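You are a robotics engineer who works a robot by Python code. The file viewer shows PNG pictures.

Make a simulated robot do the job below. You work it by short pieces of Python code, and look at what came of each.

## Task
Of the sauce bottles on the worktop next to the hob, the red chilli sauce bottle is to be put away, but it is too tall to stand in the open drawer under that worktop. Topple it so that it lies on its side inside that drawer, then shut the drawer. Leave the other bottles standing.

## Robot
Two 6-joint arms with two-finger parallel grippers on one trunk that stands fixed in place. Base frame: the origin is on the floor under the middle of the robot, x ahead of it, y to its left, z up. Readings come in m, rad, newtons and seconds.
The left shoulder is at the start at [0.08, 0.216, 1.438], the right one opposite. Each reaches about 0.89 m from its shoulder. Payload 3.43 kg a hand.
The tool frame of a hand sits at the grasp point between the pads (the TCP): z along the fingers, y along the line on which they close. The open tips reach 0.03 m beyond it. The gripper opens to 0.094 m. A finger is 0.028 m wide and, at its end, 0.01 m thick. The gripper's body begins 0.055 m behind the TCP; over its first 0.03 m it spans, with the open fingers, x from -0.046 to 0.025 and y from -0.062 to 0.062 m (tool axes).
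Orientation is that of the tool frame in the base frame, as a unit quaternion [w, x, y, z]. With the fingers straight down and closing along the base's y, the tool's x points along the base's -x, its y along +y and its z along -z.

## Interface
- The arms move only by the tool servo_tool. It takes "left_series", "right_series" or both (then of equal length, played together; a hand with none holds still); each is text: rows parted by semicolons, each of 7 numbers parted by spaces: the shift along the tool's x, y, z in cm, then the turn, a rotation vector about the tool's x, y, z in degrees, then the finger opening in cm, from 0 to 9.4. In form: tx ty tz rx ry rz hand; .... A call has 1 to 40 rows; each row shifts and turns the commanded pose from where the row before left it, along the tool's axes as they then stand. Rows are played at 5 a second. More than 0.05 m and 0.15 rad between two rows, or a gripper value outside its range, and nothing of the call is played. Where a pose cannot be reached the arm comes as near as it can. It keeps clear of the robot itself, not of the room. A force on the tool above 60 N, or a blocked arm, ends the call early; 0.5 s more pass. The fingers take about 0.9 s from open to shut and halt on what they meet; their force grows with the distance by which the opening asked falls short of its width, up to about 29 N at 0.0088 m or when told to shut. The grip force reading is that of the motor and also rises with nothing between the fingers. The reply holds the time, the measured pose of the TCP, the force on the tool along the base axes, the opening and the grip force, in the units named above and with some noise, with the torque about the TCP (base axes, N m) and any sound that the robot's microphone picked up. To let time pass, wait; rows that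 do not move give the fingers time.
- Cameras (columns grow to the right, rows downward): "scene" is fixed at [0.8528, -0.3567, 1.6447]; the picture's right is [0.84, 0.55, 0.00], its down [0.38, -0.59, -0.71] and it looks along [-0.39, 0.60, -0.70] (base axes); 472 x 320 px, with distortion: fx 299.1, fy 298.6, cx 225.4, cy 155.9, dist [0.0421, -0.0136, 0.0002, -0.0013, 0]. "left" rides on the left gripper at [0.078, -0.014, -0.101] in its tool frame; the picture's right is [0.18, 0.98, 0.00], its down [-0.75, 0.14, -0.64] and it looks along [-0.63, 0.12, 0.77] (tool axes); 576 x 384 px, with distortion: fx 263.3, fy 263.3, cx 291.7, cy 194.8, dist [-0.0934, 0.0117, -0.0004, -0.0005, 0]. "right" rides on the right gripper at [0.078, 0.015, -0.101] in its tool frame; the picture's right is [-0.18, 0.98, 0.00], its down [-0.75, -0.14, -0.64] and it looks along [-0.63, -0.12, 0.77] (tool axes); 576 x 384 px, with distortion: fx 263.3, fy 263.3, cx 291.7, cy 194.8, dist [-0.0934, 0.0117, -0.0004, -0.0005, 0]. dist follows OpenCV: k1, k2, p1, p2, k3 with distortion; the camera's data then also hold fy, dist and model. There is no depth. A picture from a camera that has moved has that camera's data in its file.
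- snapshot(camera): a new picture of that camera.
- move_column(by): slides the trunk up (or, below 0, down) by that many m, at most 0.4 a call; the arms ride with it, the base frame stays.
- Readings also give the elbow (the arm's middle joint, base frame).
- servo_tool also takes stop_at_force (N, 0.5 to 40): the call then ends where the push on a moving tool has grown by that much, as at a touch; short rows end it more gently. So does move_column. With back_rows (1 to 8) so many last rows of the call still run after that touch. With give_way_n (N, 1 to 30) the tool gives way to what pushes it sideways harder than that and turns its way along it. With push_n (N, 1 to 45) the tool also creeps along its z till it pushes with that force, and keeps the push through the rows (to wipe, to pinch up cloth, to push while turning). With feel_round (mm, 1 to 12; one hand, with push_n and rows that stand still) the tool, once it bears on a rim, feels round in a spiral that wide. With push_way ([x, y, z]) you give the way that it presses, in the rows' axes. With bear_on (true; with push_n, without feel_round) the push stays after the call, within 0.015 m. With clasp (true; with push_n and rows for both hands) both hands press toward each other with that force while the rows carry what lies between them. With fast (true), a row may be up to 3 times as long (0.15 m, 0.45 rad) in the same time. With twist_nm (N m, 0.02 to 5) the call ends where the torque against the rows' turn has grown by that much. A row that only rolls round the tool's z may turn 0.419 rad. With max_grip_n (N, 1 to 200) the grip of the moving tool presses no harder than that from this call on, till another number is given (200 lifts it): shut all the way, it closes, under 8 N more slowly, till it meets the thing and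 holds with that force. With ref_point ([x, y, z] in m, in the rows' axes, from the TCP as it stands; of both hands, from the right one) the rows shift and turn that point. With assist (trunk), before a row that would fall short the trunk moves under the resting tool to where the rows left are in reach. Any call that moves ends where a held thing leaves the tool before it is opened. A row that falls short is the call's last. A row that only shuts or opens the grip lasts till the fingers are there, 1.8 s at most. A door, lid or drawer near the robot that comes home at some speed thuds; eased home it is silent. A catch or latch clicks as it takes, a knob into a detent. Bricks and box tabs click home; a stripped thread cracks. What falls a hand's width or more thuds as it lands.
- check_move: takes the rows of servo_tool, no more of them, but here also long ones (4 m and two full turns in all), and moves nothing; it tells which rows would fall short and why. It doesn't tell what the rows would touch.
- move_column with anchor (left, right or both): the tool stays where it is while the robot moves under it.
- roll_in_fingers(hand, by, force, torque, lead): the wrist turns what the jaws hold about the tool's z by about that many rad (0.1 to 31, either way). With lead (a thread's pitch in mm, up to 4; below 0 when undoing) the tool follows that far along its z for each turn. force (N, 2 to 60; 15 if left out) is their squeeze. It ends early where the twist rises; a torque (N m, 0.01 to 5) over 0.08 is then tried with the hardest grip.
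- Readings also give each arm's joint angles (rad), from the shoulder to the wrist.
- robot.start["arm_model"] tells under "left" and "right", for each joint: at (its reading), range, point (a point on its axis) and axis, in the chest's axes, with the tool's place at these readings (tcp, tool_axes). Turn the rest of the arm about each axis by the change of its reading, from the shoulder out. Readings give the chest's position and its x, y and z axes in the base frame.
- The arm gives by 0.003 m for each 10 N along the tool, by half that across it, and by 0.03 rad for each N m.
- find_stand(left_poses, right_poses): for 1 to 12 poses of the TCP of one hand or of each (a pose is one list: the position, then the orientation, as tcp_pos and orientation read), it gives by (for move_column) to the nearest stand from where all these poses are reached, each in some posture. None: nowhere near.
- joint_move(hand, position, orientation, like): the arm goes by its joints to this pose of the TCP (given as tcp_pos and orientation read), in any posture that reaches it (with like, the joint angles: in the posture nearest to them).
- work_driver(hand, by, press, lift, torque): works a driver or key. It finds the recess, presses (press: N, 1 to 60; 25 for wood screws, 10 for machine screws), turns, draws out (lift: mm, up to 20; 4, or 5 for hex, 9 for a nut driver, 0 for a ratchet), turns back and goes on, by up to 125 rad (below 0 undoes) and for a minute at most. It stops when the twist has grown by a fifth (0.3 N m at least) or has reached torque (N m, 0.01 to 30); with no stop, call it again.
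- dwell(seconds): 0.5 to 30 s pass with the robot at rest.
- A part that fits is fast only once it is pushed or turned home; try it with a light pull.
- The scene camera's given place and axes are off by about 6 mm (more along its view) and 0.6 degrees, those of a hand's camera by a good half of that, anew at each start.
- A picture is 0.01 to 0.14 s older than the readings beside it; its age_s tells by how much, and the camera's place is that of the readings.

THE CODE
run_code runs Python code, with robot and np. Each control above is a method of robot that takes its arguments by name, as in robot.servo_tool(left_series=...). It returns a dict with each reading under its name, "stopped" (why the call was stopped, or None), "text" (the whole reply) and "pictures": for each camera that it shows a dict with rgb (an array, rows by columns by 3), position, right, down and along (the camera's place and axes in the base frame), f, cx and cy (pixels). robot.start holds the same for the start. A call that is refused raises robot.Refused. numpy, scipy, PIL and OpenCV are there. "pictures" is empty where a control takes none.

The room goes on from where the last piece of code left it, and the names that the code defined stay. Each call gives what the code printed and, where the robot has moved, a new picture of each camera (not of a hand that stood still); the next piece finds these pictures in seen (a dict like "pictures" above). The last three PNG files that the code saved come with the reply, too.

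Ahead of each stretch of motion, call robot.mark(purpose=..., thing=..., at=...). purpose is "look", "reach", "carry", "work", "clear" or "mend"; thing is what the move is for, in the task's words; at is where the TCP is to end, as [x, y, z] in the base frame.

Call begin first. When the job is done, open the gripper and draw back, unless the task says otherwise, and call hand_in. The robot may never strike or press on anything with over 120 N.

Request:
begin()

```text
The code runs in /workdir/runs/start0.
t: 0.0
left_tcp_pos: [0.6832, 0.2146, 1.1266]
left_orientation: [0.001, 0.0, 1.0, 0.0]
left_ft_force: [-0.1, -0.4, 0.2]
left_wrist_torque: [-0.02, -0.01, -0.01]
left_grip_width: 0.0941
left_gripper_force: 0.1
left_joint angles: [0.0, 0.86, 0.0, 1.148, 0.0, -2.011, 0.0]
left_elbow: [0.376, 0.2151, 1.2291]
right_tcp_pos: [0.6099, 0.0451, 1.071]
right_orientation: [0.0, 0.001, 1.0, -0.001]
right_ft_force: [0.3, 0.1, 0.5]
right_wrist_torque: [0.0, 0.01, 0.01]
right_grip_width: 0.0941
right_gripper_force: 0.0
right_joint angles: [-0.456, 0.771, 0.0, 1.141, 0.0, -1.913, 0.456]
right_elbow: [0.3326, -0.0892, 1.2059]
trunk travel left (down, up): [-0.769, 0.071]
chest position: [0.0002, 0.0003, 1.4381]
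chest axes: [[1.0, -0.0002, -0.0003], [0.0002, 1.0, -0.0001], [0.0003, 0.0001, 1.0]]
at 0 s; pictures: scene, right, left
```

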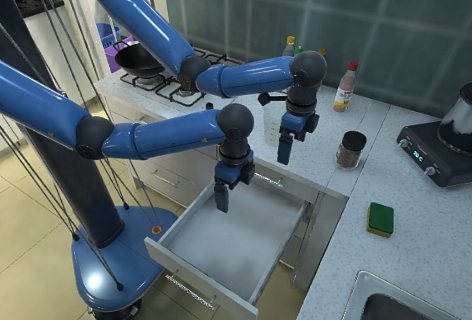

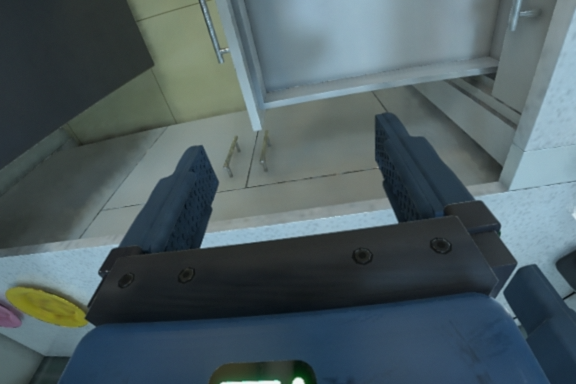

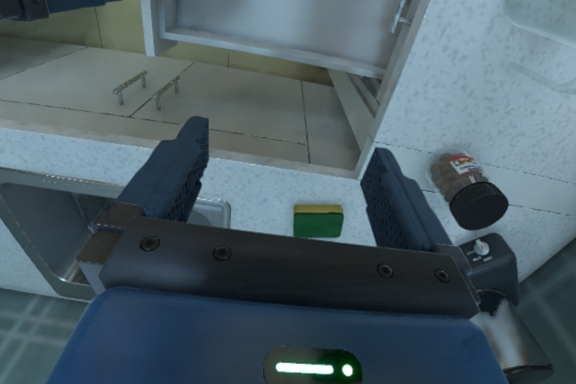

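```python
from PIL import Image
import cv2
S=robot.start
print(S.keys())
for k,p in S['pictures'].items():
    print(k,{a:b for a,b in p.items() if a!='rgb'})
print(S['arm_model'])
im=Image.fromarray(S['pictures']['scene']['rgb'])
im.resize((1416,960),Image.LANCZOS).save('a.png')
im.crop((250,20,400,180)).resize((1050,1120),Image.BICUBIC).save('b.png')
Image.fromarray(S['pictures']['left']['rgb']).resize((1152,768),Image.LANCZOS).save('c.png')
```

```text
dict_keys(['stopped', 'text', 't', 'left_tcp_pos', 'left_orientation', 'left_ft_force', 'left_wrist_torque', 'left_grip_width', 'left_gripper_force', 'left_joint angles', 'left_elbow', 'right_tcp_pos', 'right_orientation', 'right_ft_force', 'right_wrist_torque', 'right_grip_width', 'right_gripper_force', 'right_joint angles', 'right_elbow', 'trunk travel left (down, up)', 'chest position', 'chest axes', 'pictures', 'arm_model'])
scene {'position': array([ 0.8528, -0.3567,  1.6447]), 'right': array([0.8382, 0.5453, 0.    ]), 'down': array([ 0.3837, -0.5898, -0.7106]), 'along': array([-0.3875,  0.5957, -0.7036]), 'f': 299.1, 'cx': 225.4, 'cy': 155.9, 'fy': 298.6, 'dist': array([ 0.0421, -0.0136,  0.0002, -0.0013,  0.    ]), 'model': 'radial', 'age_s': 0.097}
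right {'position': array([0.5349, 0.0593, 1.1722]), 'right': array([ 1.845e-01,  9.828e-01, -1.000e-04]), 'down': array([ 0.7541, -0.1415,  0.6413]), 'along': array([ 0.6302, -0.1184, -0.7673]), 'f': 263.3, 'cx': 291.7, 'cy': 194.8, 'fy': 263.3, 'dist': array([-0.0934,  0.0117, -0.0004, -0.0005,  0.    ]), 'model': 'radial', 'age_s': 0.028}
left {'position': array([0.6055, 0.2   , 1.2249]), 'right': array([-0.1835,  0.9831,  0.0011]), 'down': array([0.7532, 0.1398, 0.6427]), 'along': array([ 0.6317,  0.1188, -0.7661]), 'f': 263.3, 'cx': 291.7, 'cy': 194.8, 'fy': 263.3, 'dist': array([-0.0934,  0.0117, -0.0004, -0.0005,  0.    ]), 'model': 'radial', 'age_s': 0.025}
{'left': {'at': [0.0, 0.86115, 0.0, 1.14895, 0.0, -2.00992, 0.0], 'range': [[-1.8675, 1.8675], [-1.15192, 2.16421], [0.0, 0.0], [0.03491, 2.56563], [-2.86234, 2.86234], [-2.00713, 2.00713], [-3.00197, 3.00197]], 'point': [[0.0795, 0.2155, 0.1021], [0.0795, 0.2155, 0.0003], [0.162, 0.2155, -0.0706], [0.3786, 0.2155, -0.2077], [0.4863, 0.2155, -0.198], [0.6817, 0.2155, -0.1061], [0.6818, 0.2155, -0.1761]], 'axis': [[-0.0003, -0.0001, 1.0], [0.0, -1.0, -0.0001], [0.0, 0.0, 0.0], [0.0, -1.0, -0.0001], [-0.9049, 0.0, -0.4256], [0.0, -1.0, -0.0001], [-0.0004, -0.0001, 1.0]], 'slides': [False, False, False, False, False, False, False], 'tcp': [0.6818, 0.2156, -0.3111], 'tool_axes': [[-1.0, 0.0001, -0.0004], [0.0001, 1.0, 0.0001], [0.0004, 0.0001, -1.0]]}, 'right': {'at': [-0.45571, 0.77144, 0.0, 1.14214, 0.0, -1.91358, 0.45588], 'range': [[-1.8675, 1.8675], [-1.15192, 2.16421], [0.0, 0.0], [0.03491, 2.56563], [-2.86234, 2.86234], [-2.00713, 2.00713], [-3.00197, 3.00197]], 'point': [[0.0795, -0.2157, 0.1021], [0.0795, -0.2157, 0.0002], [0.1476, -0.1824, -0.0777], [0.3303, -0.0928, -0.2337], [0.4274, -0.0452, -0.2344],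 [0.61, 0.0443, -0.1617], [0.61, 0.0443, -0.2317]], 'axis': [[0.0003, 0.0001, -1.0], [0.4401, -0.8979, 0.0001], [0.0, 0.0, 0.0], [0.4401, -0.8979, 0.0001], [0.8456, 0.4145, 0.3365], [0.4401, -0.8979, 0.0001], [0.0004, 0.0, -1.0]], 'slides': [False, False, False, False, False, False, False], 'tcp': [0.6101, 0.0443, -0.3667], 'tool_axes': [[-1.0, 0.0002, -0.0004], [0.0002, 1.0, 0.0], [0.0004, 0.0, -1.0]]}}
at 0 s; pictures: a.png, b.png, c.png
```

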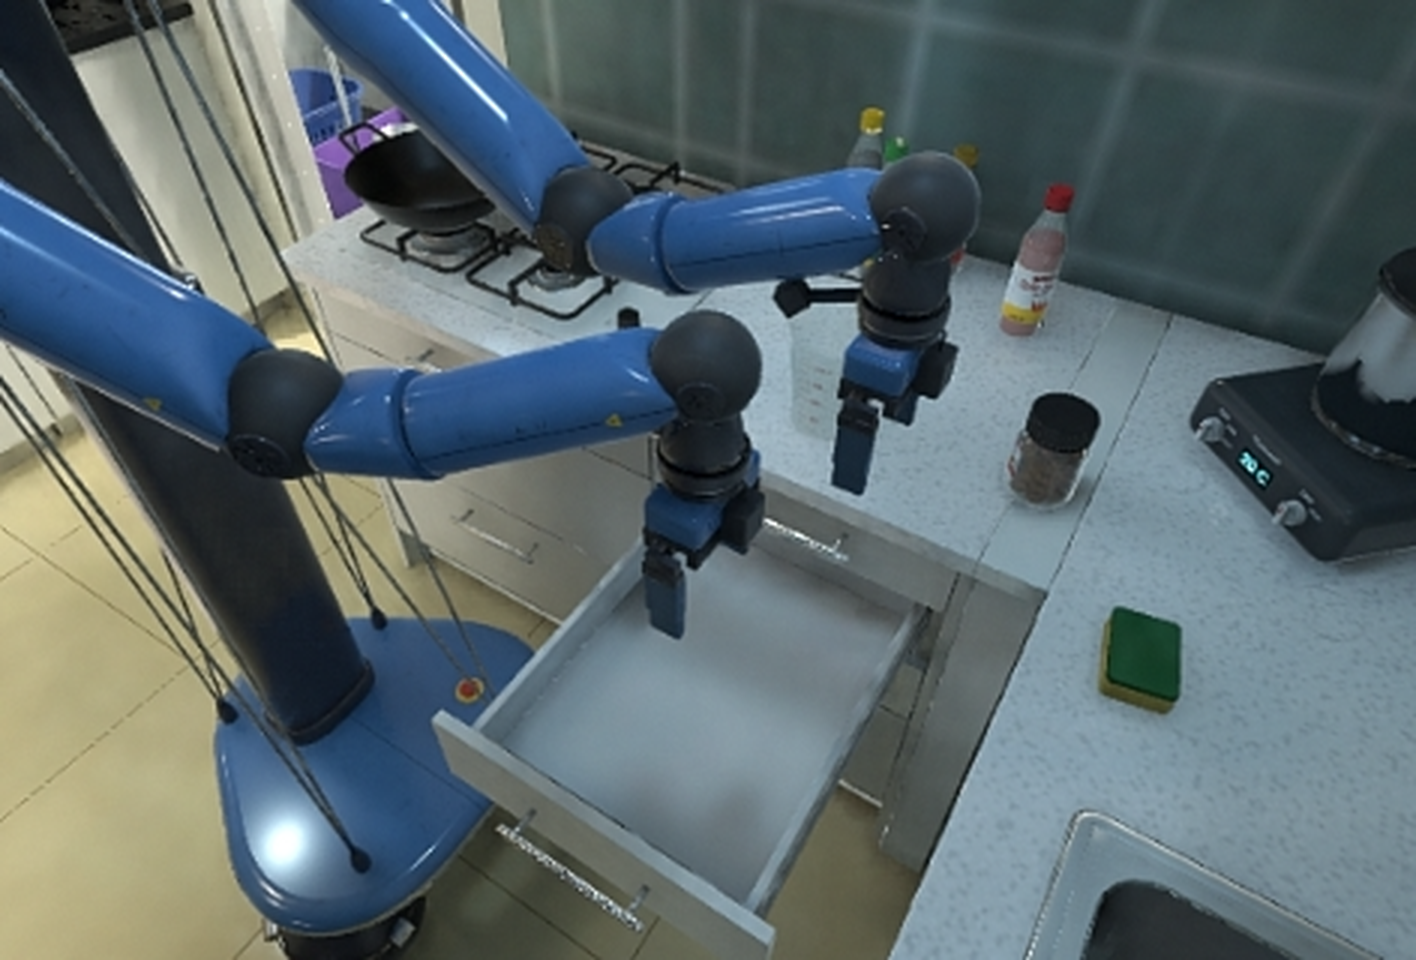

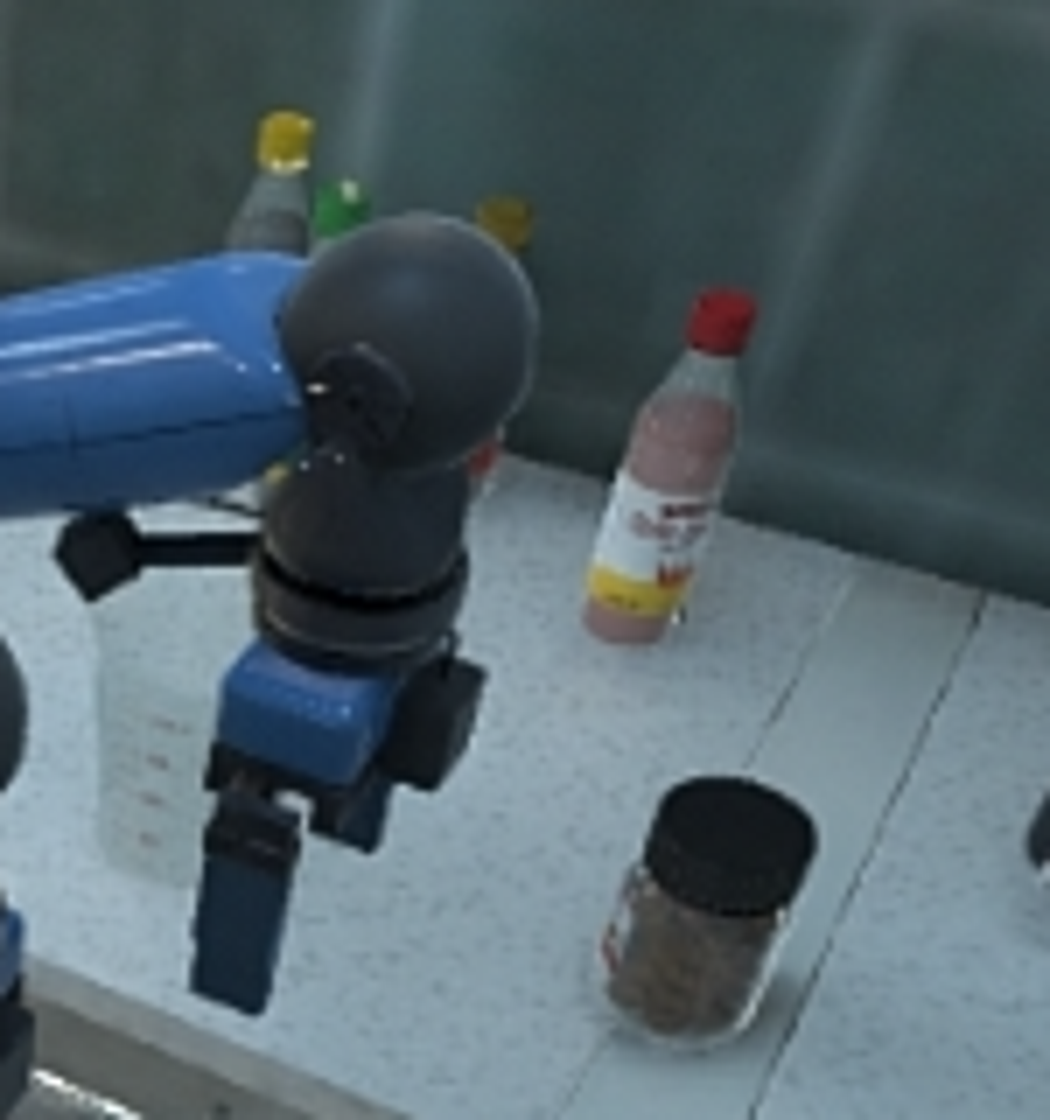

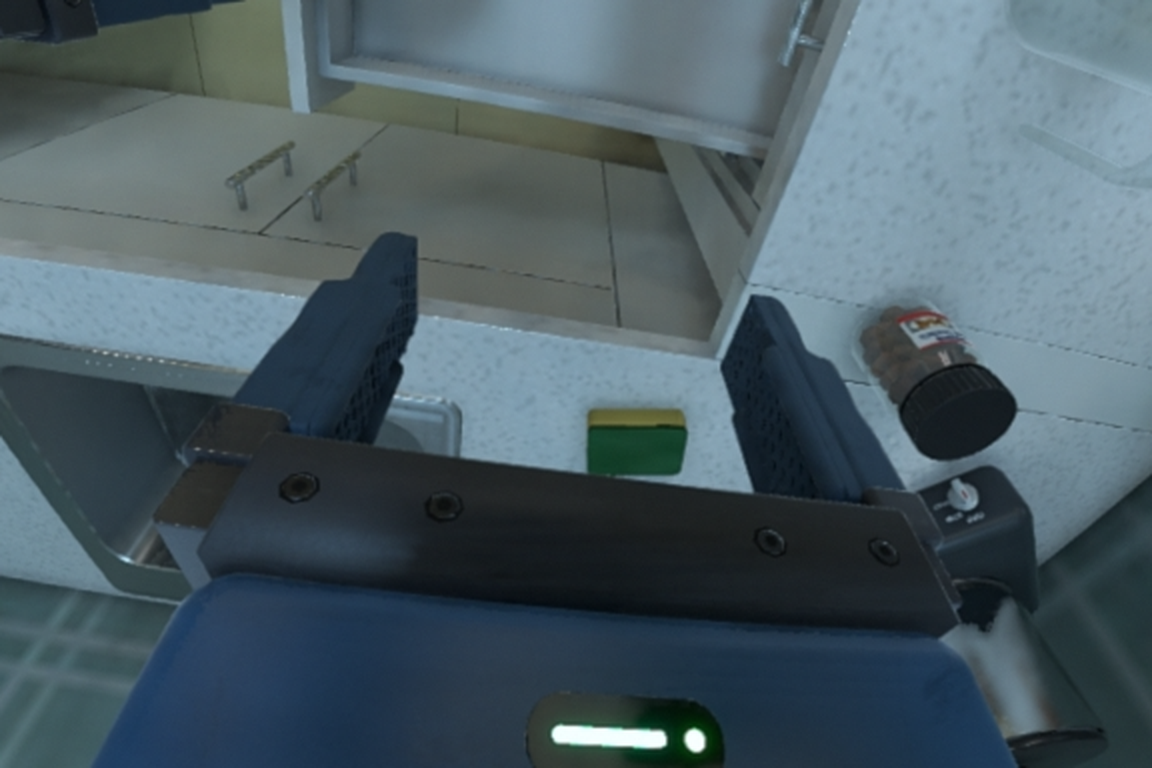

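```python
from scipy.spatial.transform import Rotation as Rot
def K(p): return np.array([[p['f'],0,p['cx']],[0,p.get('fy',p['f']),p['cy']],[0,0,1.]])
def Rc(p): return np.array([p['right'],p['down'],p['along']]).T
def ray(p,uv):
    x=cv2.undistortPointsIter(np.array([[uv]],float),K(p),np.array(p['dist'],float),None,None,(3,100,1e-9))[0,0]
    d=Rc(p)@np.array([x[0],x[1],1.]); return np.array(p['position']),d/np.linalg.norm(d)
def onpl(p,uv,v,ax=2):
    o,d=ray(p,uv); return o+d*(v-o[ax])/d[ax]
def proj(p,X):
    X=np.atleast_2d(np.array(X,float)); c=(X-p['position'])@Rc(p)
    return cv2.projectPoints(c,np.zeros(3),np.zeros(3),K(p),np.array(p['dist'],float))[0][:,0]
def tri(*obs):
    A=np.zeros((3,3));b=np.zeros(3);rs=[]
    for p,uv in obs:
        o,d=ray(p,uv);M=np.eye(3)-np.outer(d,d);A+=M;b+=M@o;rs.append((M,o))
    X=np.linalg.solve(A,b); return X.round(4),[round(float(np.linalg.norm(M@(X-o))),4) for M,o in rs]
def crop(p,box,s,name,pts=None):
    im=Image.fromarray(p['rgb']).crop(box).resize(((box[2]-box[0])*s,(box[3]-box[1])*s),Image.BICUBIC)
    a=np.array(im)
    if pts is not None:
        for u,v in proj(p,pts):
            if abs(u)<3000 and abs(v)<3000: cv2.circle(a,(int((u+.5-box[0])*s),int((v+.5-box[1])*s)),2,(255,0,255),-1)
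    Image.fromarray(a).save(name)
np.set_printoptions(precision=4,suppress=True)
sc,L0,R0=[S['pictures'][k] for k in('scene','left','right')]
f3=lambda u,v:(u/3-.5,v/3-.5); f2=lambda u,v:(u/2-.5,v/2-.5)
print('corner',tri((sc,f3(1046,592)),(L0,f2(718,360))))
print('jar lid',tri((sc,f3(1064,413)),(L0,f2(963,425))))
print('sponge',tri((sc,f3(1114,608)),(L0,f2(686,427))))
print('drawer front',tri((sc,f3(772,930)),(L0,f2(309,113)),(R0,(261,130))))
crop(sc,(130,150,330,320),6,'a.png')
crop(R0,(170,0,576,200),3,'b.png')
crop(L0,(120,0,576,200),3,'c.png')
```

```text
corner (array([0.8583, 0.37  , 0.8529]), [0.0027, 0.0027])
jar lid (array([0.7992, 0.5137, 0.9741]), [0.0063, 0.0063])
sponge (array([0.9212, 0.358 , 0.8804]), [0.0061, 0.0061])
drawer front (array([ 0.7571, -0.0417,  0.686 ]), [0.0025, 0.0016, 0.0033])
at 0 s; pictures: a.png, b.png, c.png
```

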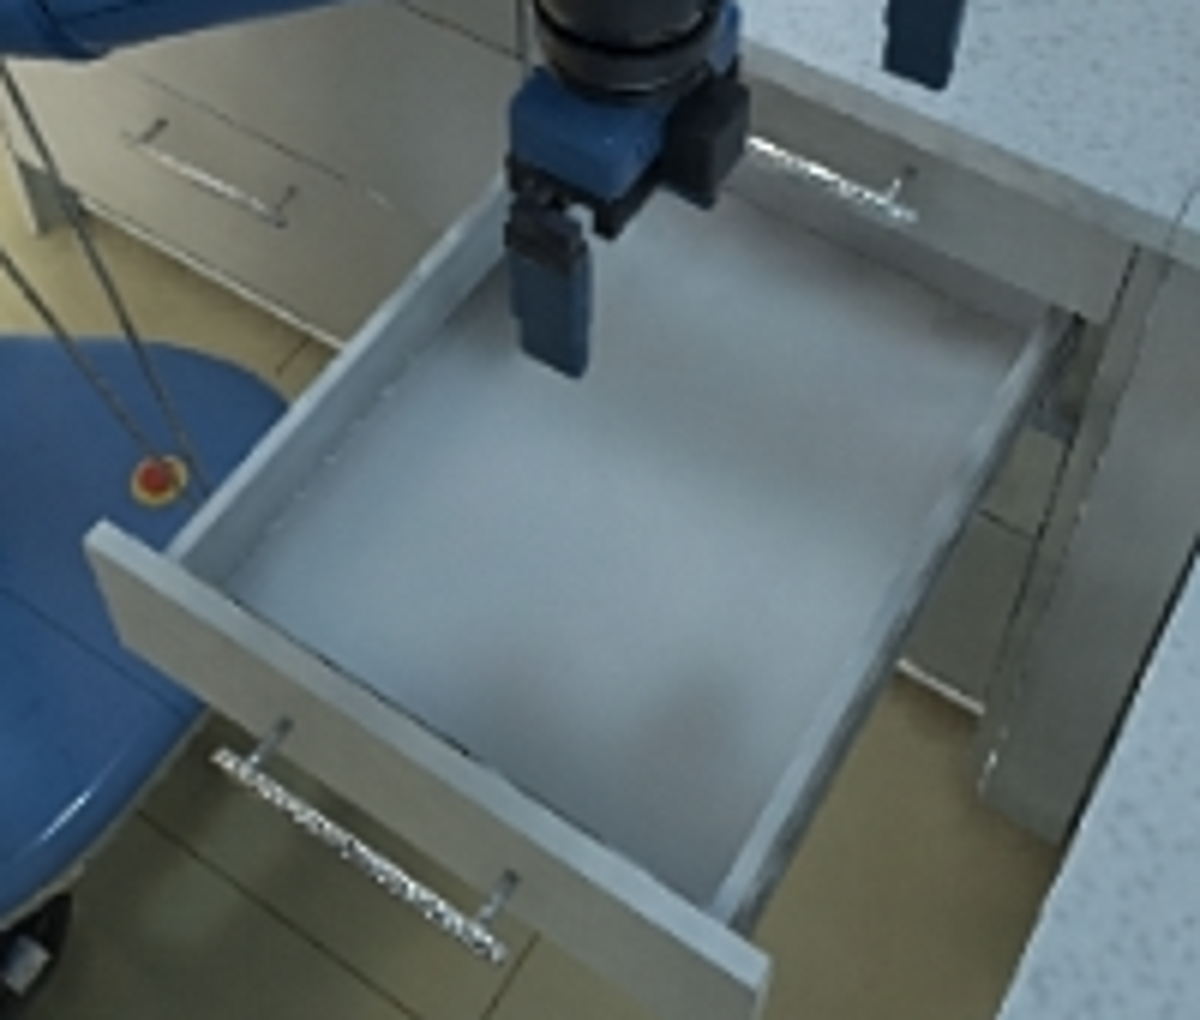

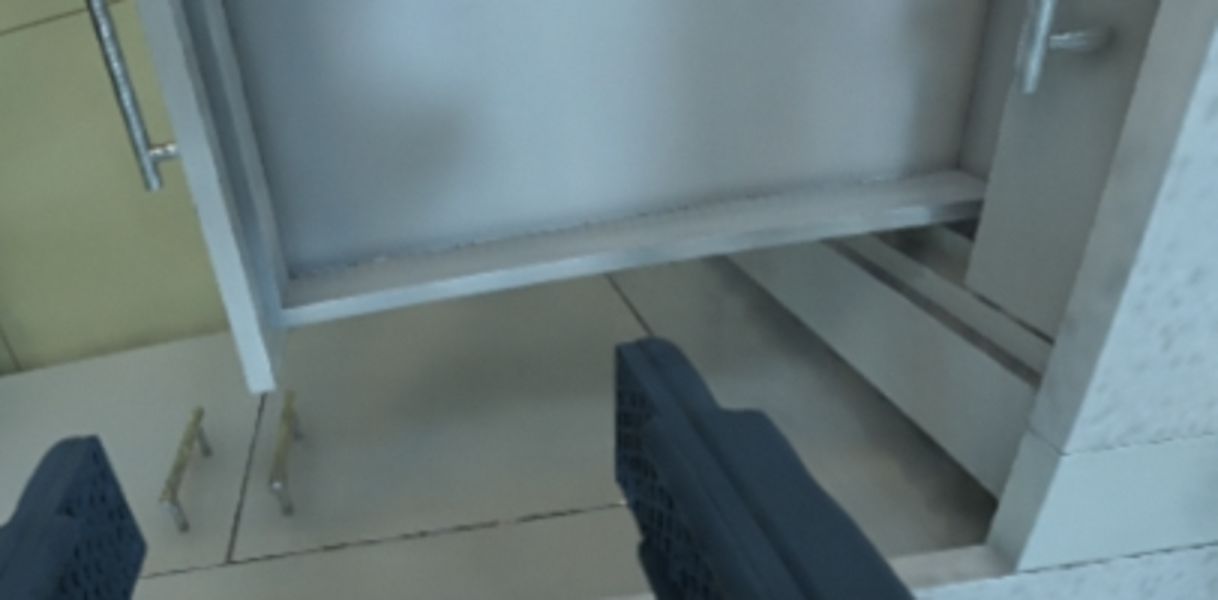

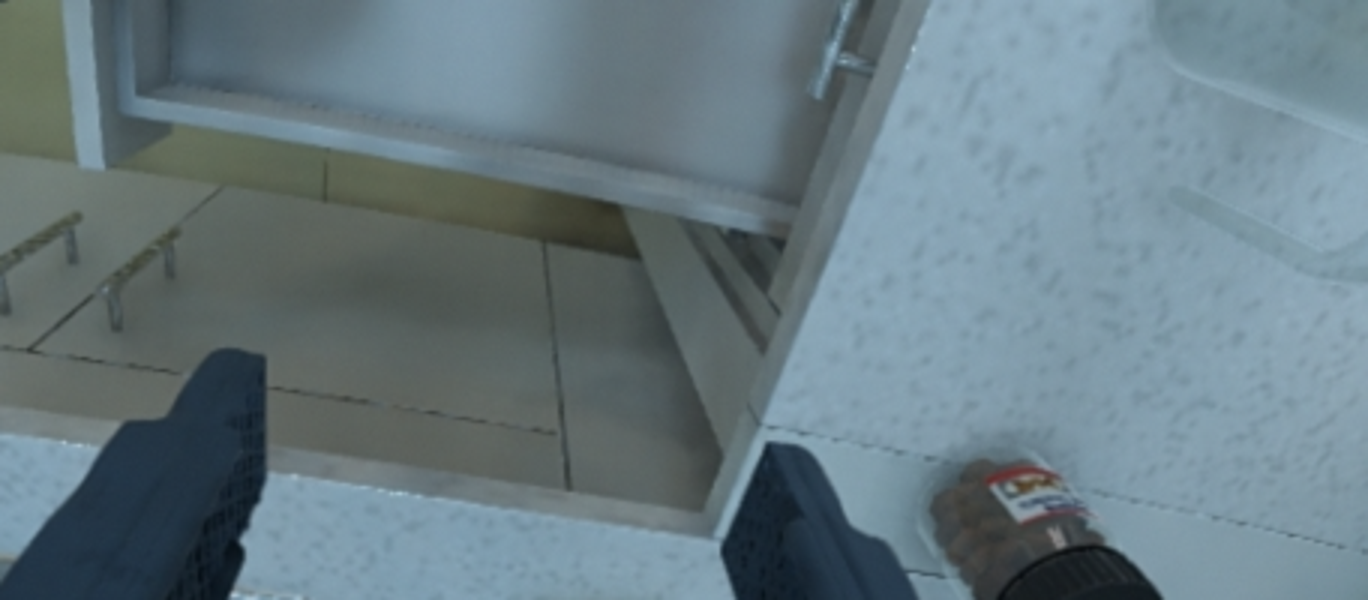

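```python
a=lambda u,v:(130+u/6-.5,150+v/6-.5); b=lambda u,v:(170+u/3-.5,v/3-.5); c=lambda u,v:(120+u/3-.5,v/3-.5)
print('front top outer +x',tri((sc,a(757,984)),(R0,b(250,392)),(L0,c(80,167))))
print('front top inner +x',tri((sc,a(770,957)),(R0,b(274,389)),(L0,c(105,168))))
print('floor corner front +x',tri((R0,b(289,277)),(L0,c(170,84))))
print('side top inner front',tri((R0,b(283,308)),(L0,c(135,96))))
print('worktop seam',tri((R0,b(1063,455)),(L0,c(762,425)),(sc,f3(978,560))))
print('worktop corner',tri((R0,b(1014,572)),(L0,c(718,538)),(sc,f3(1046,592))))
print('upper handle end',tri((R0,b(1028,92)),(L0,c(817,96)),(sc,a(916,216))))
print('handle end',tri((R0,b(153,188)),(sc,a(503,953))))
for z in (0.686,):
    print('front top -x',onpl(sc,a(85,540),z),onpl(sc,a(105,519),z),onpl(sc,a(757,984),z))
for z in (.55,.57,.59):
    print(z,'floor',onpl(R0,b(289,277),z),onpl(R0,b(958,167),z),onpl(L0,c(170,84),z),onpl(L0,c(800,205),z),onpl(sc,a(222,585),z),onpl(sc,a(500,265),z),onpl(sc,a(1020,345),z))
for z in (.64,.66):
    print(z,'side top',onpl(sc,a(180,558),z),onpl(sc,a(505,190),z),onpl(sc,a(712,910),z),onpl(sc,a(1050,312),z))
g=lambda u,v:(250+u/7-.5,20+v/7-.5)
for z in (.85,.86):
    print('bottle base front',onpl(sc,g(622,643),z),'center',onpl(sc,g(630,612),z))
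    print('wall',onpl(sc,g(860,555),z),onpl(sc,g(510,455),z))
    print('jug',onpl(sc,g(105,860),z),onpl(sc,g(190,890),z),onpl(L0,c(1160,50),z))
    print('jar',onpl(sc,g(680,990),z))
for y in (.78,.8,.82,.84): print('cap',onpl(sc,g(724,300),y,1))
```

```text
front top outer +x (array([ 0.757 , -0.056 ,  0.6871]), [0.006, 0.0063, 0.001])
front top inner +x (array([ 0.7569, -0.0405,  0.6856]), [0.0051, 0.005, 0.0019])
floor corner front +x (array([ 0.7196, -0.0354,  0.5702]), [0.0007, 0.0007])
side top inner front (array([ 0.7176, -0.0334,  0.642 ]), [0.0007, 0.0007])
worktop seam (array([0.7805, 0.3692, 0.8528]), [0.0025, 0.0035, 0.0058])
worktop corner (array([0.8586, 0.3713, 0.8494]), [0.0018, 0.0022, 0.004])
upper handle end (array([0.6321, 0.3689, 0.7594]), [0.004, 0.0032, 0.0066])
handle end (array([ 0.6316, -0.0954,  0.628 ]), [0.0051, 0.0051])
front top -x [ 0.3122 -0.0548  0.686 ] [ 0.3124 -0.0383  0.686 ] [ 0.761  -0.0511  0.686 ]
0.55 floor [ 0.7252 -0.0382  0.55  ] [0.7239 0.4779 0.55  ] [ 0.7237 -0.0431  0.55  ] [0.7219 0.4575 0.55  ] [0.3346 0.0127 0.55  ] [0.3365 0.3308 0.55  ] [0.7003 0.4792 0.55  ]
0.57 floor [ 0.7191 -0.0351  0.57  ] [0.7178 0.4645 0.57  ] [ 0.7202 -0.0359  0.57  ] [0.7185 0.4498 0.57  ] [0.3441 0.006  0.57  ] [0.3459 0.3183 0.57  ] [0.703  0.4639 0.57  ]
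0.59 floor [ 0.713 -0.032  0.59 ] [0.7117 0.451  0.59  ] [ 0.7167 -0.0287  0.59  ] [0.715  0.4422 0.59  ] [ 0.3535 -0.0008  0.59  ] [0.3554 0.3057 0.59  ] [0.7058 0.4487 0.59  ]
0.64 side top [ 0.3437 -0.0179  0.64  ] [0.3425 0.3332 0.64  ] [ 0.7192 -0.0179  0.64  ] [0.7191 0.4475 0.64  ]
0.66 side top [ 0.3538 -0.0247  0.66  ] [0.3526 0.3195 0.66  ] [ 0.7219 -0.0247  0.66  ] [0.7218 0.4315 0.66  ]
bottle base front [0.6808 0.8233 0.85  ] center [0.6744 0.8587 0.85  ]
wall [0.7804 1.0028 0.85  ] [0.5431 0.9989 0.85  ]
jug [0.5032 0.4644 0.85  ] [0.5545 0.468  0.85  ] [0.5728 0.4726 0.85  ]
jar [0.8051 0.5383 0.85  ]
bottle base front [0.683  0.8084 0.86  ] center [0.6766 0.8435 0.86  ]
wall [0.7813 0.9857 0.86  ] [0.547  0.9818 0.86  ]
jug [0.5076 0.4541 0.86  ] [0.5582 0.4577 0.86  ] [0.5737 0.4654 0.86  ]
jar [0.8057 0.5271 0.86  ]
cap [0.6814 0.78   1.1007]
cap [0.6783 0.8    1.0912]
cap [0.6753 0.82   1.0816]
cap [0.6723 0.84   1.072 ]
at 0 s; pictures: none, as the robot has not moved
```

```python
from scipy.interpolate import PchipInterpolator, CubicSpline
from scipy.optimize import least_squares
last=S
def q2R(q): return Rot.from_quat([q[1],q[2],q[3],q[0]]).as_matrix()
def R2q(R): q=Rot.from_matrix(R).as_quat(); return [float(q[3]),float(q[0]),float(q[1]),float(q[2])]
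def pose(h,r=None):
    r=r or last; return np.array(r[h+'_tcp_pos']),q2R(r[h+'_orientation'])
def ori(az,p):
    az,p=np.radians([az,p]); z=np.array([np.cos(az)*np.cos(p),np.sin(az)*np.cos(p),-np.sin(p)]); y=np.array([-np.sin(az),np.cos(az),0]); return np.array([np.cross(y,z),y,z]).T
SH=np.array([0.0797,0.2158])
def cyl(az,r,z): return np.array([SH[0]+r*np.cos(np.radians(az)),SH[1]+r*np.sin(np.radians(az)),z])
def rows(start,path):
    p,R=start;out=[]
    for P,Q,g in path:
        t=R.T@(P-p)*100; rv=Rot.from_matrix(R.T@Q).as_rotvec()
        assert np.linalg.norm(t)<4.95 and np.linalg.norm(rv)<0.149,(t,rv)
        out.append(' '.join('%.3f'%v for v in [*t,*np.degrees(rv),g])); p,R=P,Q
    return '; '.join(out)
def ease(n,k=0.25):
    t=(np.arange(n)+.5)/n; v=np.minimum(1,np.minimum(t,1-t)/k); return np.cumsum(v)/v.sum()
def line(start,P,Q,n,g0,g1):
    p,R=start; rv=Rot.from_matrix(R.T@Q).as_rotvec()
    return [(p+(np.array(P)-p)*s,R@Rot.from_rotvec(rv*s).as_matrix(),g0+(g1-g0)*s) for s in ease(n)]
def fk(h,q,cz):
    m=S['arm_model'][h];R=np.eye(3);t=np.array([0,0,cz]);pts=[]
    for i in range(7):
        p=np.array(m['point'][i]);ax=np.array(m['axis'][i]);pts.append(R@p+t)
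        Ri=Rot.from_rotvec(ax*(q[i]-m['at'][i])).as_matrix(); t=t+R@(p-Ri@p);R=R@Ri
    return R@np.array(m['tcp'])+t,R@np.array(m['tool_axes']).T,np.array(pts)
def ik(h,P,Q,cz,q0):
    m=S['arm_model'][h];idx=[0,1,3,4,5,6];rg=np.array(m['range'])[idx]
    def full(x): q=np.zeros(7);q[idx]=x;return q
    def f(x):
        p,R,_=fk(h,full(x),cz); return np.r_[p-P,0.2*Rot.from_matrix(R.T@Q).as_rotvec()]
    r=least_squares(f,np.clip(np.array(q0)[idx],rg[:,0]+1e-4,rg[:,1]-1e-4),bounds=(rg[:,0],rg[:,1]))
    return full(r.x),np.linalg.norm(r.fun)
print('mat?',onpl(R0,(153,66),0),onpl(R0,(127,0),0),onpl(R0,(0,167),0),'plinth',onpl(R0,(170,125),0.1))
for cz in (1.05,1.1,1.13,1.16):
  for p in (0,5,10,15):
    q,e=ik('left',cyl(47,0.865,0.97),ori(47,p),cz,[.8,1.2,0,.6,0,-.3,0]); print(cz,p,q.round(2),round(e,4),fk('left',q,cz)[2][3])
for p in (0,10,20): print(robot.find_stand(left_poses=[[*map(float,cyl(47,0.868,0.97)),*R2q(ori(47,p))]])['text'])
pa=[(cyl(40*s,0.603+0.067*s,1.1266+0.075*s),ori(44*s,90-30*s),9.4) for s in ease(14)]
print(robot.check_move(left_series=rows(pose('left'),pa))['text'])
pr=line(pose('right'),[0.52,-0.19,0.98],ori(75,35),16,9.4,0)
print(robot.check_move(right_series=rows(pose('right'),pr))['text'])
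```

```text
mat? [ 0.6852 -0.5707  0.    ] [ 0.436  -0.5577  0.    ] [ 0.9645 -1.7952  0.    ] plinth [ 0.9191 -0.5626  0.1   ]
1.05 0 [ 0.82  1.13  0.    0.69  0.   -0.25 -0.  ] 0.0 [0.3137 0.4666 0.9286]
1.05 5 [ 0.82  1.15  0.    0.7   0.   -0.37 -0.  ] 0.0 [0.3153 0.4683 0.9355]
1.05 10 [ 0.82  1.18  0.    0.69  0.   -0.48 -0.  ] 0.0 [0.3177 0.4709 0.9467]
1.05 15 [ 0.82  1.22  0.    0.65 -0.   -0.57 -0.  ] 0.0 [0.3206 0.474  0.9622]
1.1 0 [ 0.82  1.11  0.    0.58  0.   -0.11 -0.  ] 0.0 [0.3119 0.4646 0.9712]
1.1 5 [ 0.82  1.12  0.    0.61  0.   -0.25 -0.  ] 0.0 [0.3126 0.4654 0.9741]
1.1 10 [ 0.82  1.14  0.    0.62  0.   -0.36 -0.  ] 0.0 [0.3146 0.4675 0.9822]
1.1 15 [ 0.82  1.18  0.    0.6  -0.   -0.46 -0.  ] 0.0 [0.3175 0.4706 0.9953]
1.13 0 [ 0.82  1.12  0.    0.45  0.77  0.   -0.77] 0.0 [0.3134 0.4662 1.0071]
1.13 5 [ 0.82  1.12  0.    0.52  0.   -0.15 -0.  ] 0.0 [0.3127 0.4655 1.0045]
1.13 10 [ 0.82  1.13  0.    0.54  0.   -0.28 -0.  ] 0.0 [0.314  0.4669 1.0098]
1.13 15 [ 0.82  1.17  0.    0.53  0.   -0.38 -0.  ] 0.0 [0.3166 0.4697 1.0214]
1.16 0 [ 0.82  1.19  0.    0.22 -0.    0.16  0.  ] 0.0031 [0.3184 0.4716 1.0598]
1.16 5 [ 0.82  1.17  0.    0.31 -0.02  0.    0.02] 0.0 [0.317  0.4701 1.0532]
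1.16 10 [ 0.82  1.16  0.    0.4   0.   -0.16 -0.  ] 0.0 [0.3159 0.469  1.0482]
1.16 15 [ 0.82  1.18  0.    0.4   0.   -0.27 -0.  ] 0.0 [0.3179 0.4711 1.0576]
by: None
by: None
by: None
every row is in reach
every row is in reach
at 0 s; pictures: scene
```

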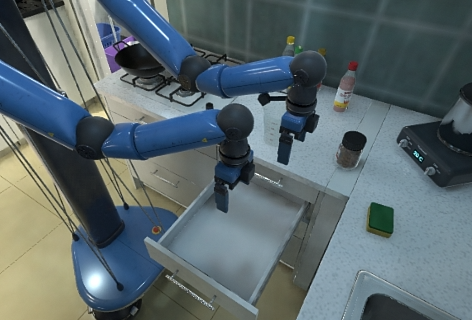

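```python
for r in (0.80,0.83,0.845,0.86):
  for p in (5,20):
    print(r,p,robot.find_stand(left_poses=[[*map(float,cyl(47,r,0.98)),*R2q(ori(47,p))]])['text'])
for r,z in ((0.85,1.28),(0.865,1.28),(0.875,1.32)):
    pa=[(cyl(47*s,0.603+(r-.603)*s,1.1266+(z-1.1266)*s),ori(47*s,90-80*s),9.4) for s in ease(24)]
    print(r,z,robot.check_move(left_series=rows(pose('left'),pa))['text'])
print(proj(sc,[[0.589,-0.168,0.75],[0.3,-0.168,0.75],[0.3,-0.33,0.45],[0,-.56,0]]))
```

```text
0.8 5 by: -0.4
0.8 20 by: -0.4
0.83 5 by: -0.4
0.83 20 by: -0.4
0.845 5 by: -0.4
0.845 20 by: None
0.86 5 by: None
0.86 20 by: None
0.85 1.28 every row is in reach
0.865 1.28 every row is in reach
0.875 1.32 every row is in reach
[[182.947  307.2795]
 [111.3315 254.5163]
 [ 97.4082 332.4889]
 [ 39.2899 371.9055]]
at 0 s; pictures: scene
```

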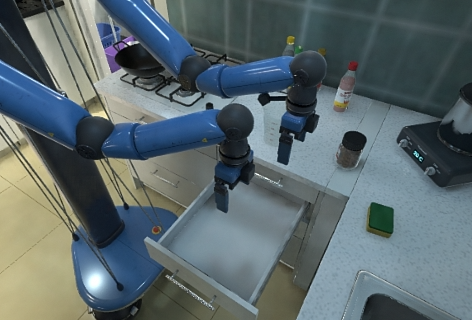

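```python
def snap(cam,n=6):
    ps=[robot.snapshot(camera=cam)['pictures'][cam] for _ in range(n)]
    p=dict(ps[-1]); p['rgb']=np.mean([x['rgb'] for x in ps],0).round().astype(np.uint8)
    for k in('position','right','down','along'): p[k]=np.mean([x[k] for x in ps],0)
    return p
def enh(p,lo,hi):
    q=dict(p);q['rgb']=np.clip((p['rgb'].astype(float)-lo)*255/(hi-lo),0,255).astype(np.uint8);return q
s0=snap('scene');l0=snap('left',4)
crop(enh(s0,80,190),(235,60,335,165),10,'a.png',[[0.495,0.475,z] for z in np.arange(.85,1.16,.05)])
crop(enh(l0,80,190),(420,0,576,160),6,'b.png')
```

```text
at 0 s; pictures: a.png, b.png
```

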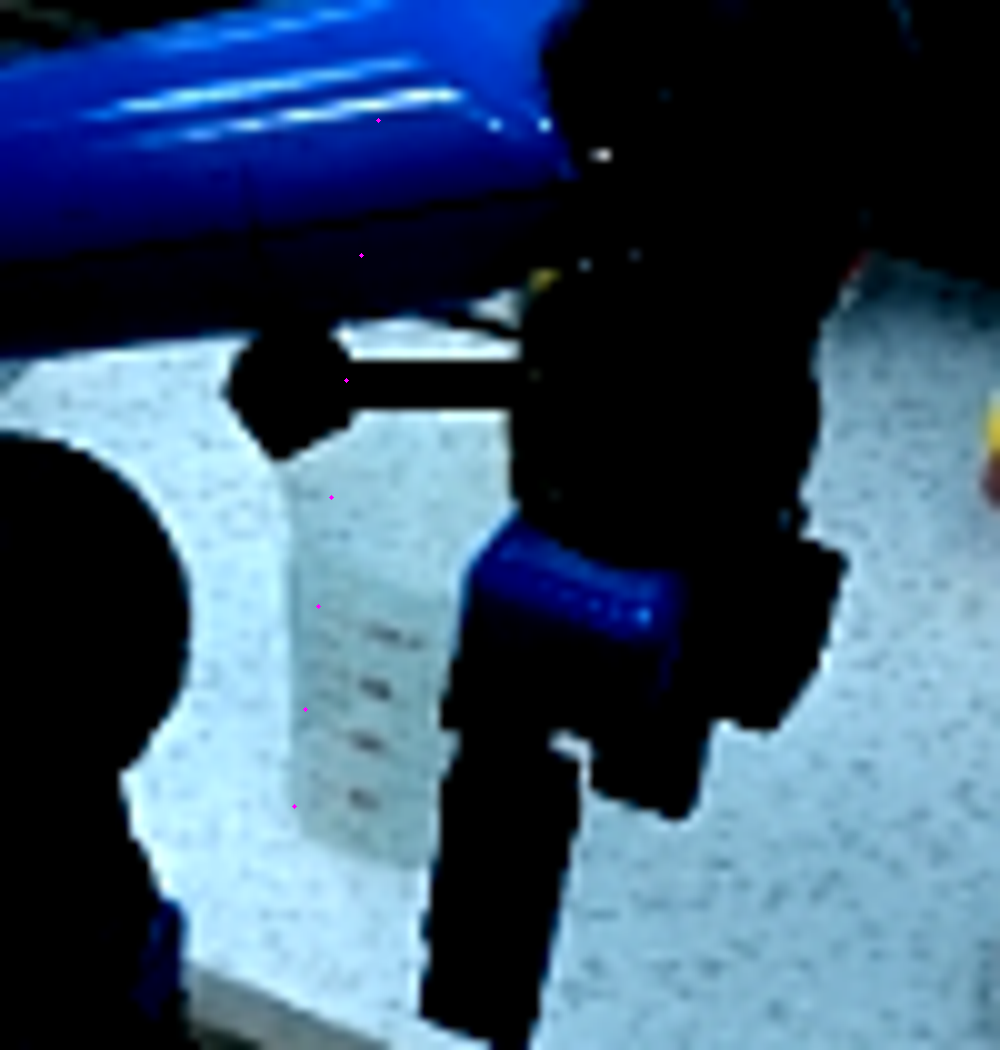

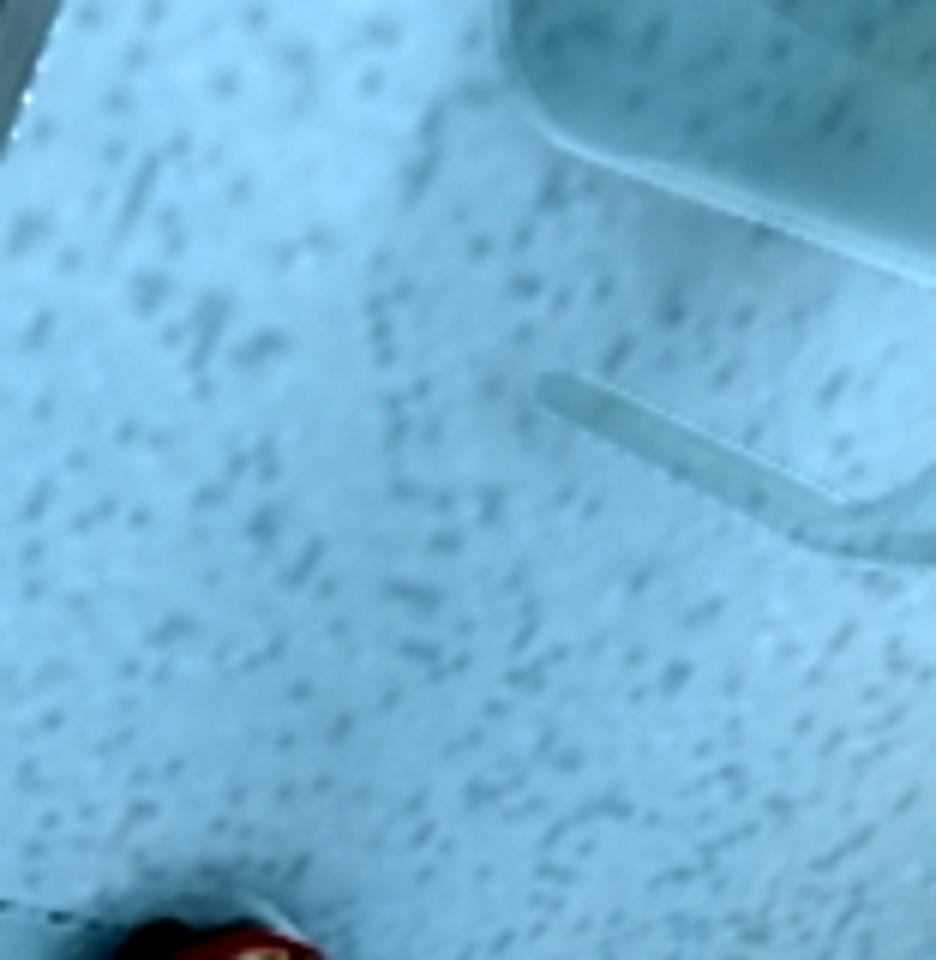

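```python
robot.mark(purpose='reach',thing='red chilli sauce bottle',at=[float(v) for v in cyl(38,0.67,1.2016)])
pa=[(cyl(38*s,0.603+0.067*s,1.1266+0.075*s),ori(42*s,90-28*s),9.4) for s in ease(14)]
last=robot.servo_tool(left_series=rows(pose('left'),pa));print(last['text'])
s1=snap('scene');l1=snap('left',4)
crop(s1,(235,20,385,170),7,'a.png');crop(l1,(0,0,576,384),2,'b.png')
```

```text
t: 3.2
left_tcp_pos: [0.6044, 0.63, 1.2013]
left_orientation: [0.225, -0.346, 0.907, 0.085]
left_ft_force: [-0.1, -0.2, 0.0]
left_wrist_torque: [-0.02, -0.01, 0.0]
left_grip_width: 0.0941
left_gripper_force: 0.1
left_joint angles: [0.658, 0.841, 0.0, 1.367, -0.031, -1.723, 0.058]
left_elbow: [0.3124, 0.3954, 1.2222]
right_tcp_pos: [0.6098, 0.0451, 1.0711]
right_orientation: [0.0, 0.001, 1.0, -0.001]
right_ft_force: [0.1, -0.3, 0.2]
right_wrist_torque: [-0.03, 0.02, 0.01]
right_grip_width: 0.0941
right_gripper_force: 0.1
right_joint angles: [-0.456, 0.771, 0.0, 1.143, 0.0, -1.915, 0.456]
right_elbow: [0.3326, -0.0892, 1.2059]
left joints allow a turn about the tool's z of: [2.967, -2.793]
trunk travel left (down, up): [-0.769, 0.071]
chest position: [0.0002, 0.0005, 1.4381]
chest axes: [[1.0, 0.0, -0.0003], [0.0, 1.0, -0.0002], [0.0003, 0.0002, 1.0]]
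at 3 s; pictures: scene, left, a.png, b.png
```

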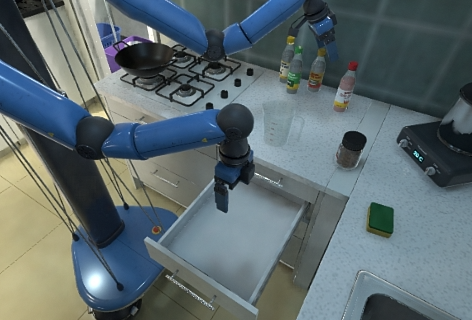

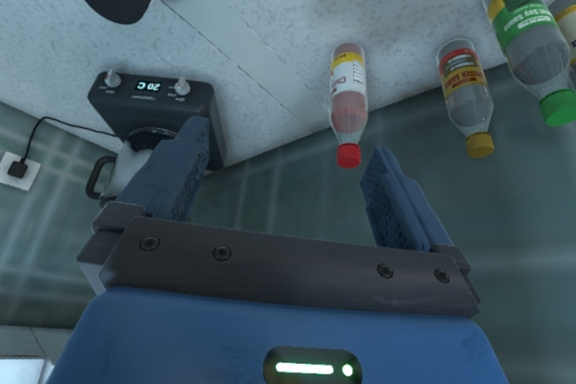

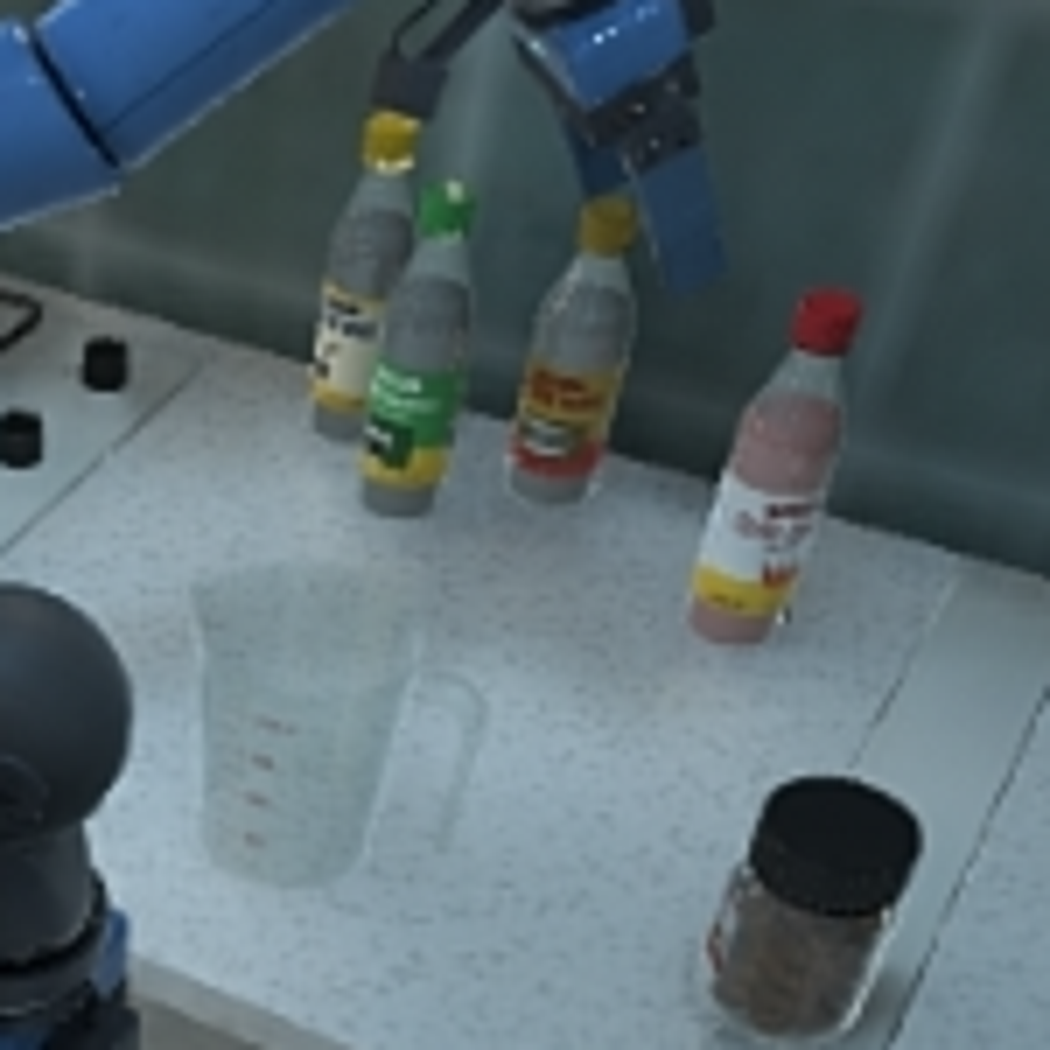

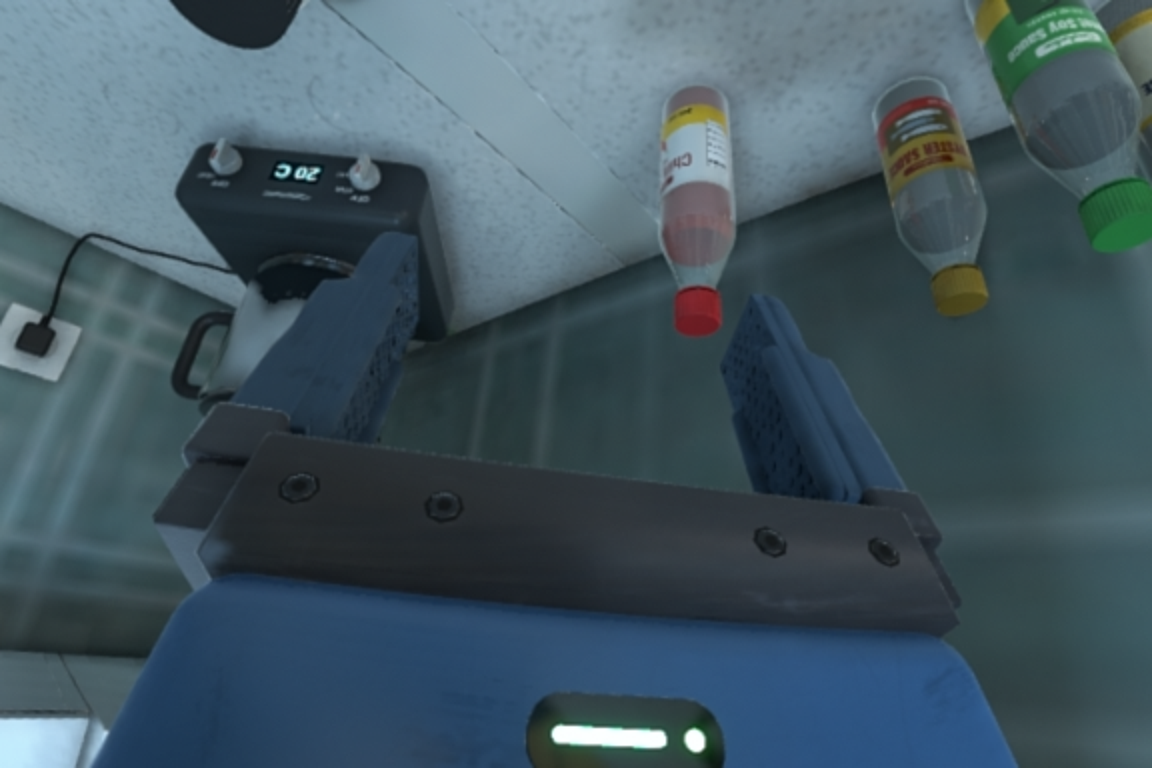

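```python
g1=lambda u,v:(235+u/7-.5,20+v/7-.5)
print('cap top',tri((s1,g1(829,303)),(l1,f2(698,323))))
print('cap mid',tri((s1,g1(826,322)),(l1,f2(698,311))))
print('oyster cap',tri((s1,g1(608,227)),(l1,f2(959,291))))
print('green cap',tri((s1,g1(446,208)),(l1,f2(1122,215))))
print('base',tri((s1,g1(737,612)),(l1,f2(696,110))), onpl(l1,f2(696,85),.85))
print('seam/wall',tri((s1,g(985,590)),(l1,f2(626,266))))
for n,uv in dict(green=(402,492),oyster=(550,478),yellow=(345,415),jug=(283,832)).items(): print(n,onpl(s1,g1(*uv),.85))
def circ(x,y,z,r,n=24): return [[x+r*np.cos(t),y+r*np.sin(t),z] for t in np.linspace(0,2*np.pi,n,endpoint=False)]
X=tri((s1,g1(826,322)),(l1,f2(698,311)))[0]
pts=sum([circ(X[0],X[1],z,.029) for z in(.85,.92,.99)],[])+circ(X[0],X[1],1.065,.016)
crop(l1,(300,25,400,180),7,'a.png',pts)
crop(s1,(235,20,385,170),7,'b.png',pts+circ(.535,.5,.85,.043)+circ(.535,.5,.99,.055))
```

```text
cap top (array([0.6749, 0.8172, 1.0766]), [0.0044, 0.0044])
cap mid (array([0.6763, 0.8195, 1.0651]), [0.004, 0.004])
oyster cap (array([0.5266, 0.8935, 1.0537]), [0.0026, 0.0026])
green cap (array([0.4598, 0.793 , 1.0913]), [0.0006, 0.0006])
base (array([0.6771, 0.8162, 0.8726]), [0.0063, 0.0063]) [0.6682 0.8049 0.85  ]
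seam/wall (array([0.8559, 0.9723, 0.8639]), [0.0046, 0.0046])
green [0.4367 0.8741 0.85  ]
oyster [0.5158 0.946  0.85  ]
yellow [0.3597 0.946  0.85  ]
jug [0.527  0.5085 0.85  ]
at 3 s; pictures: a.png, b.png
```

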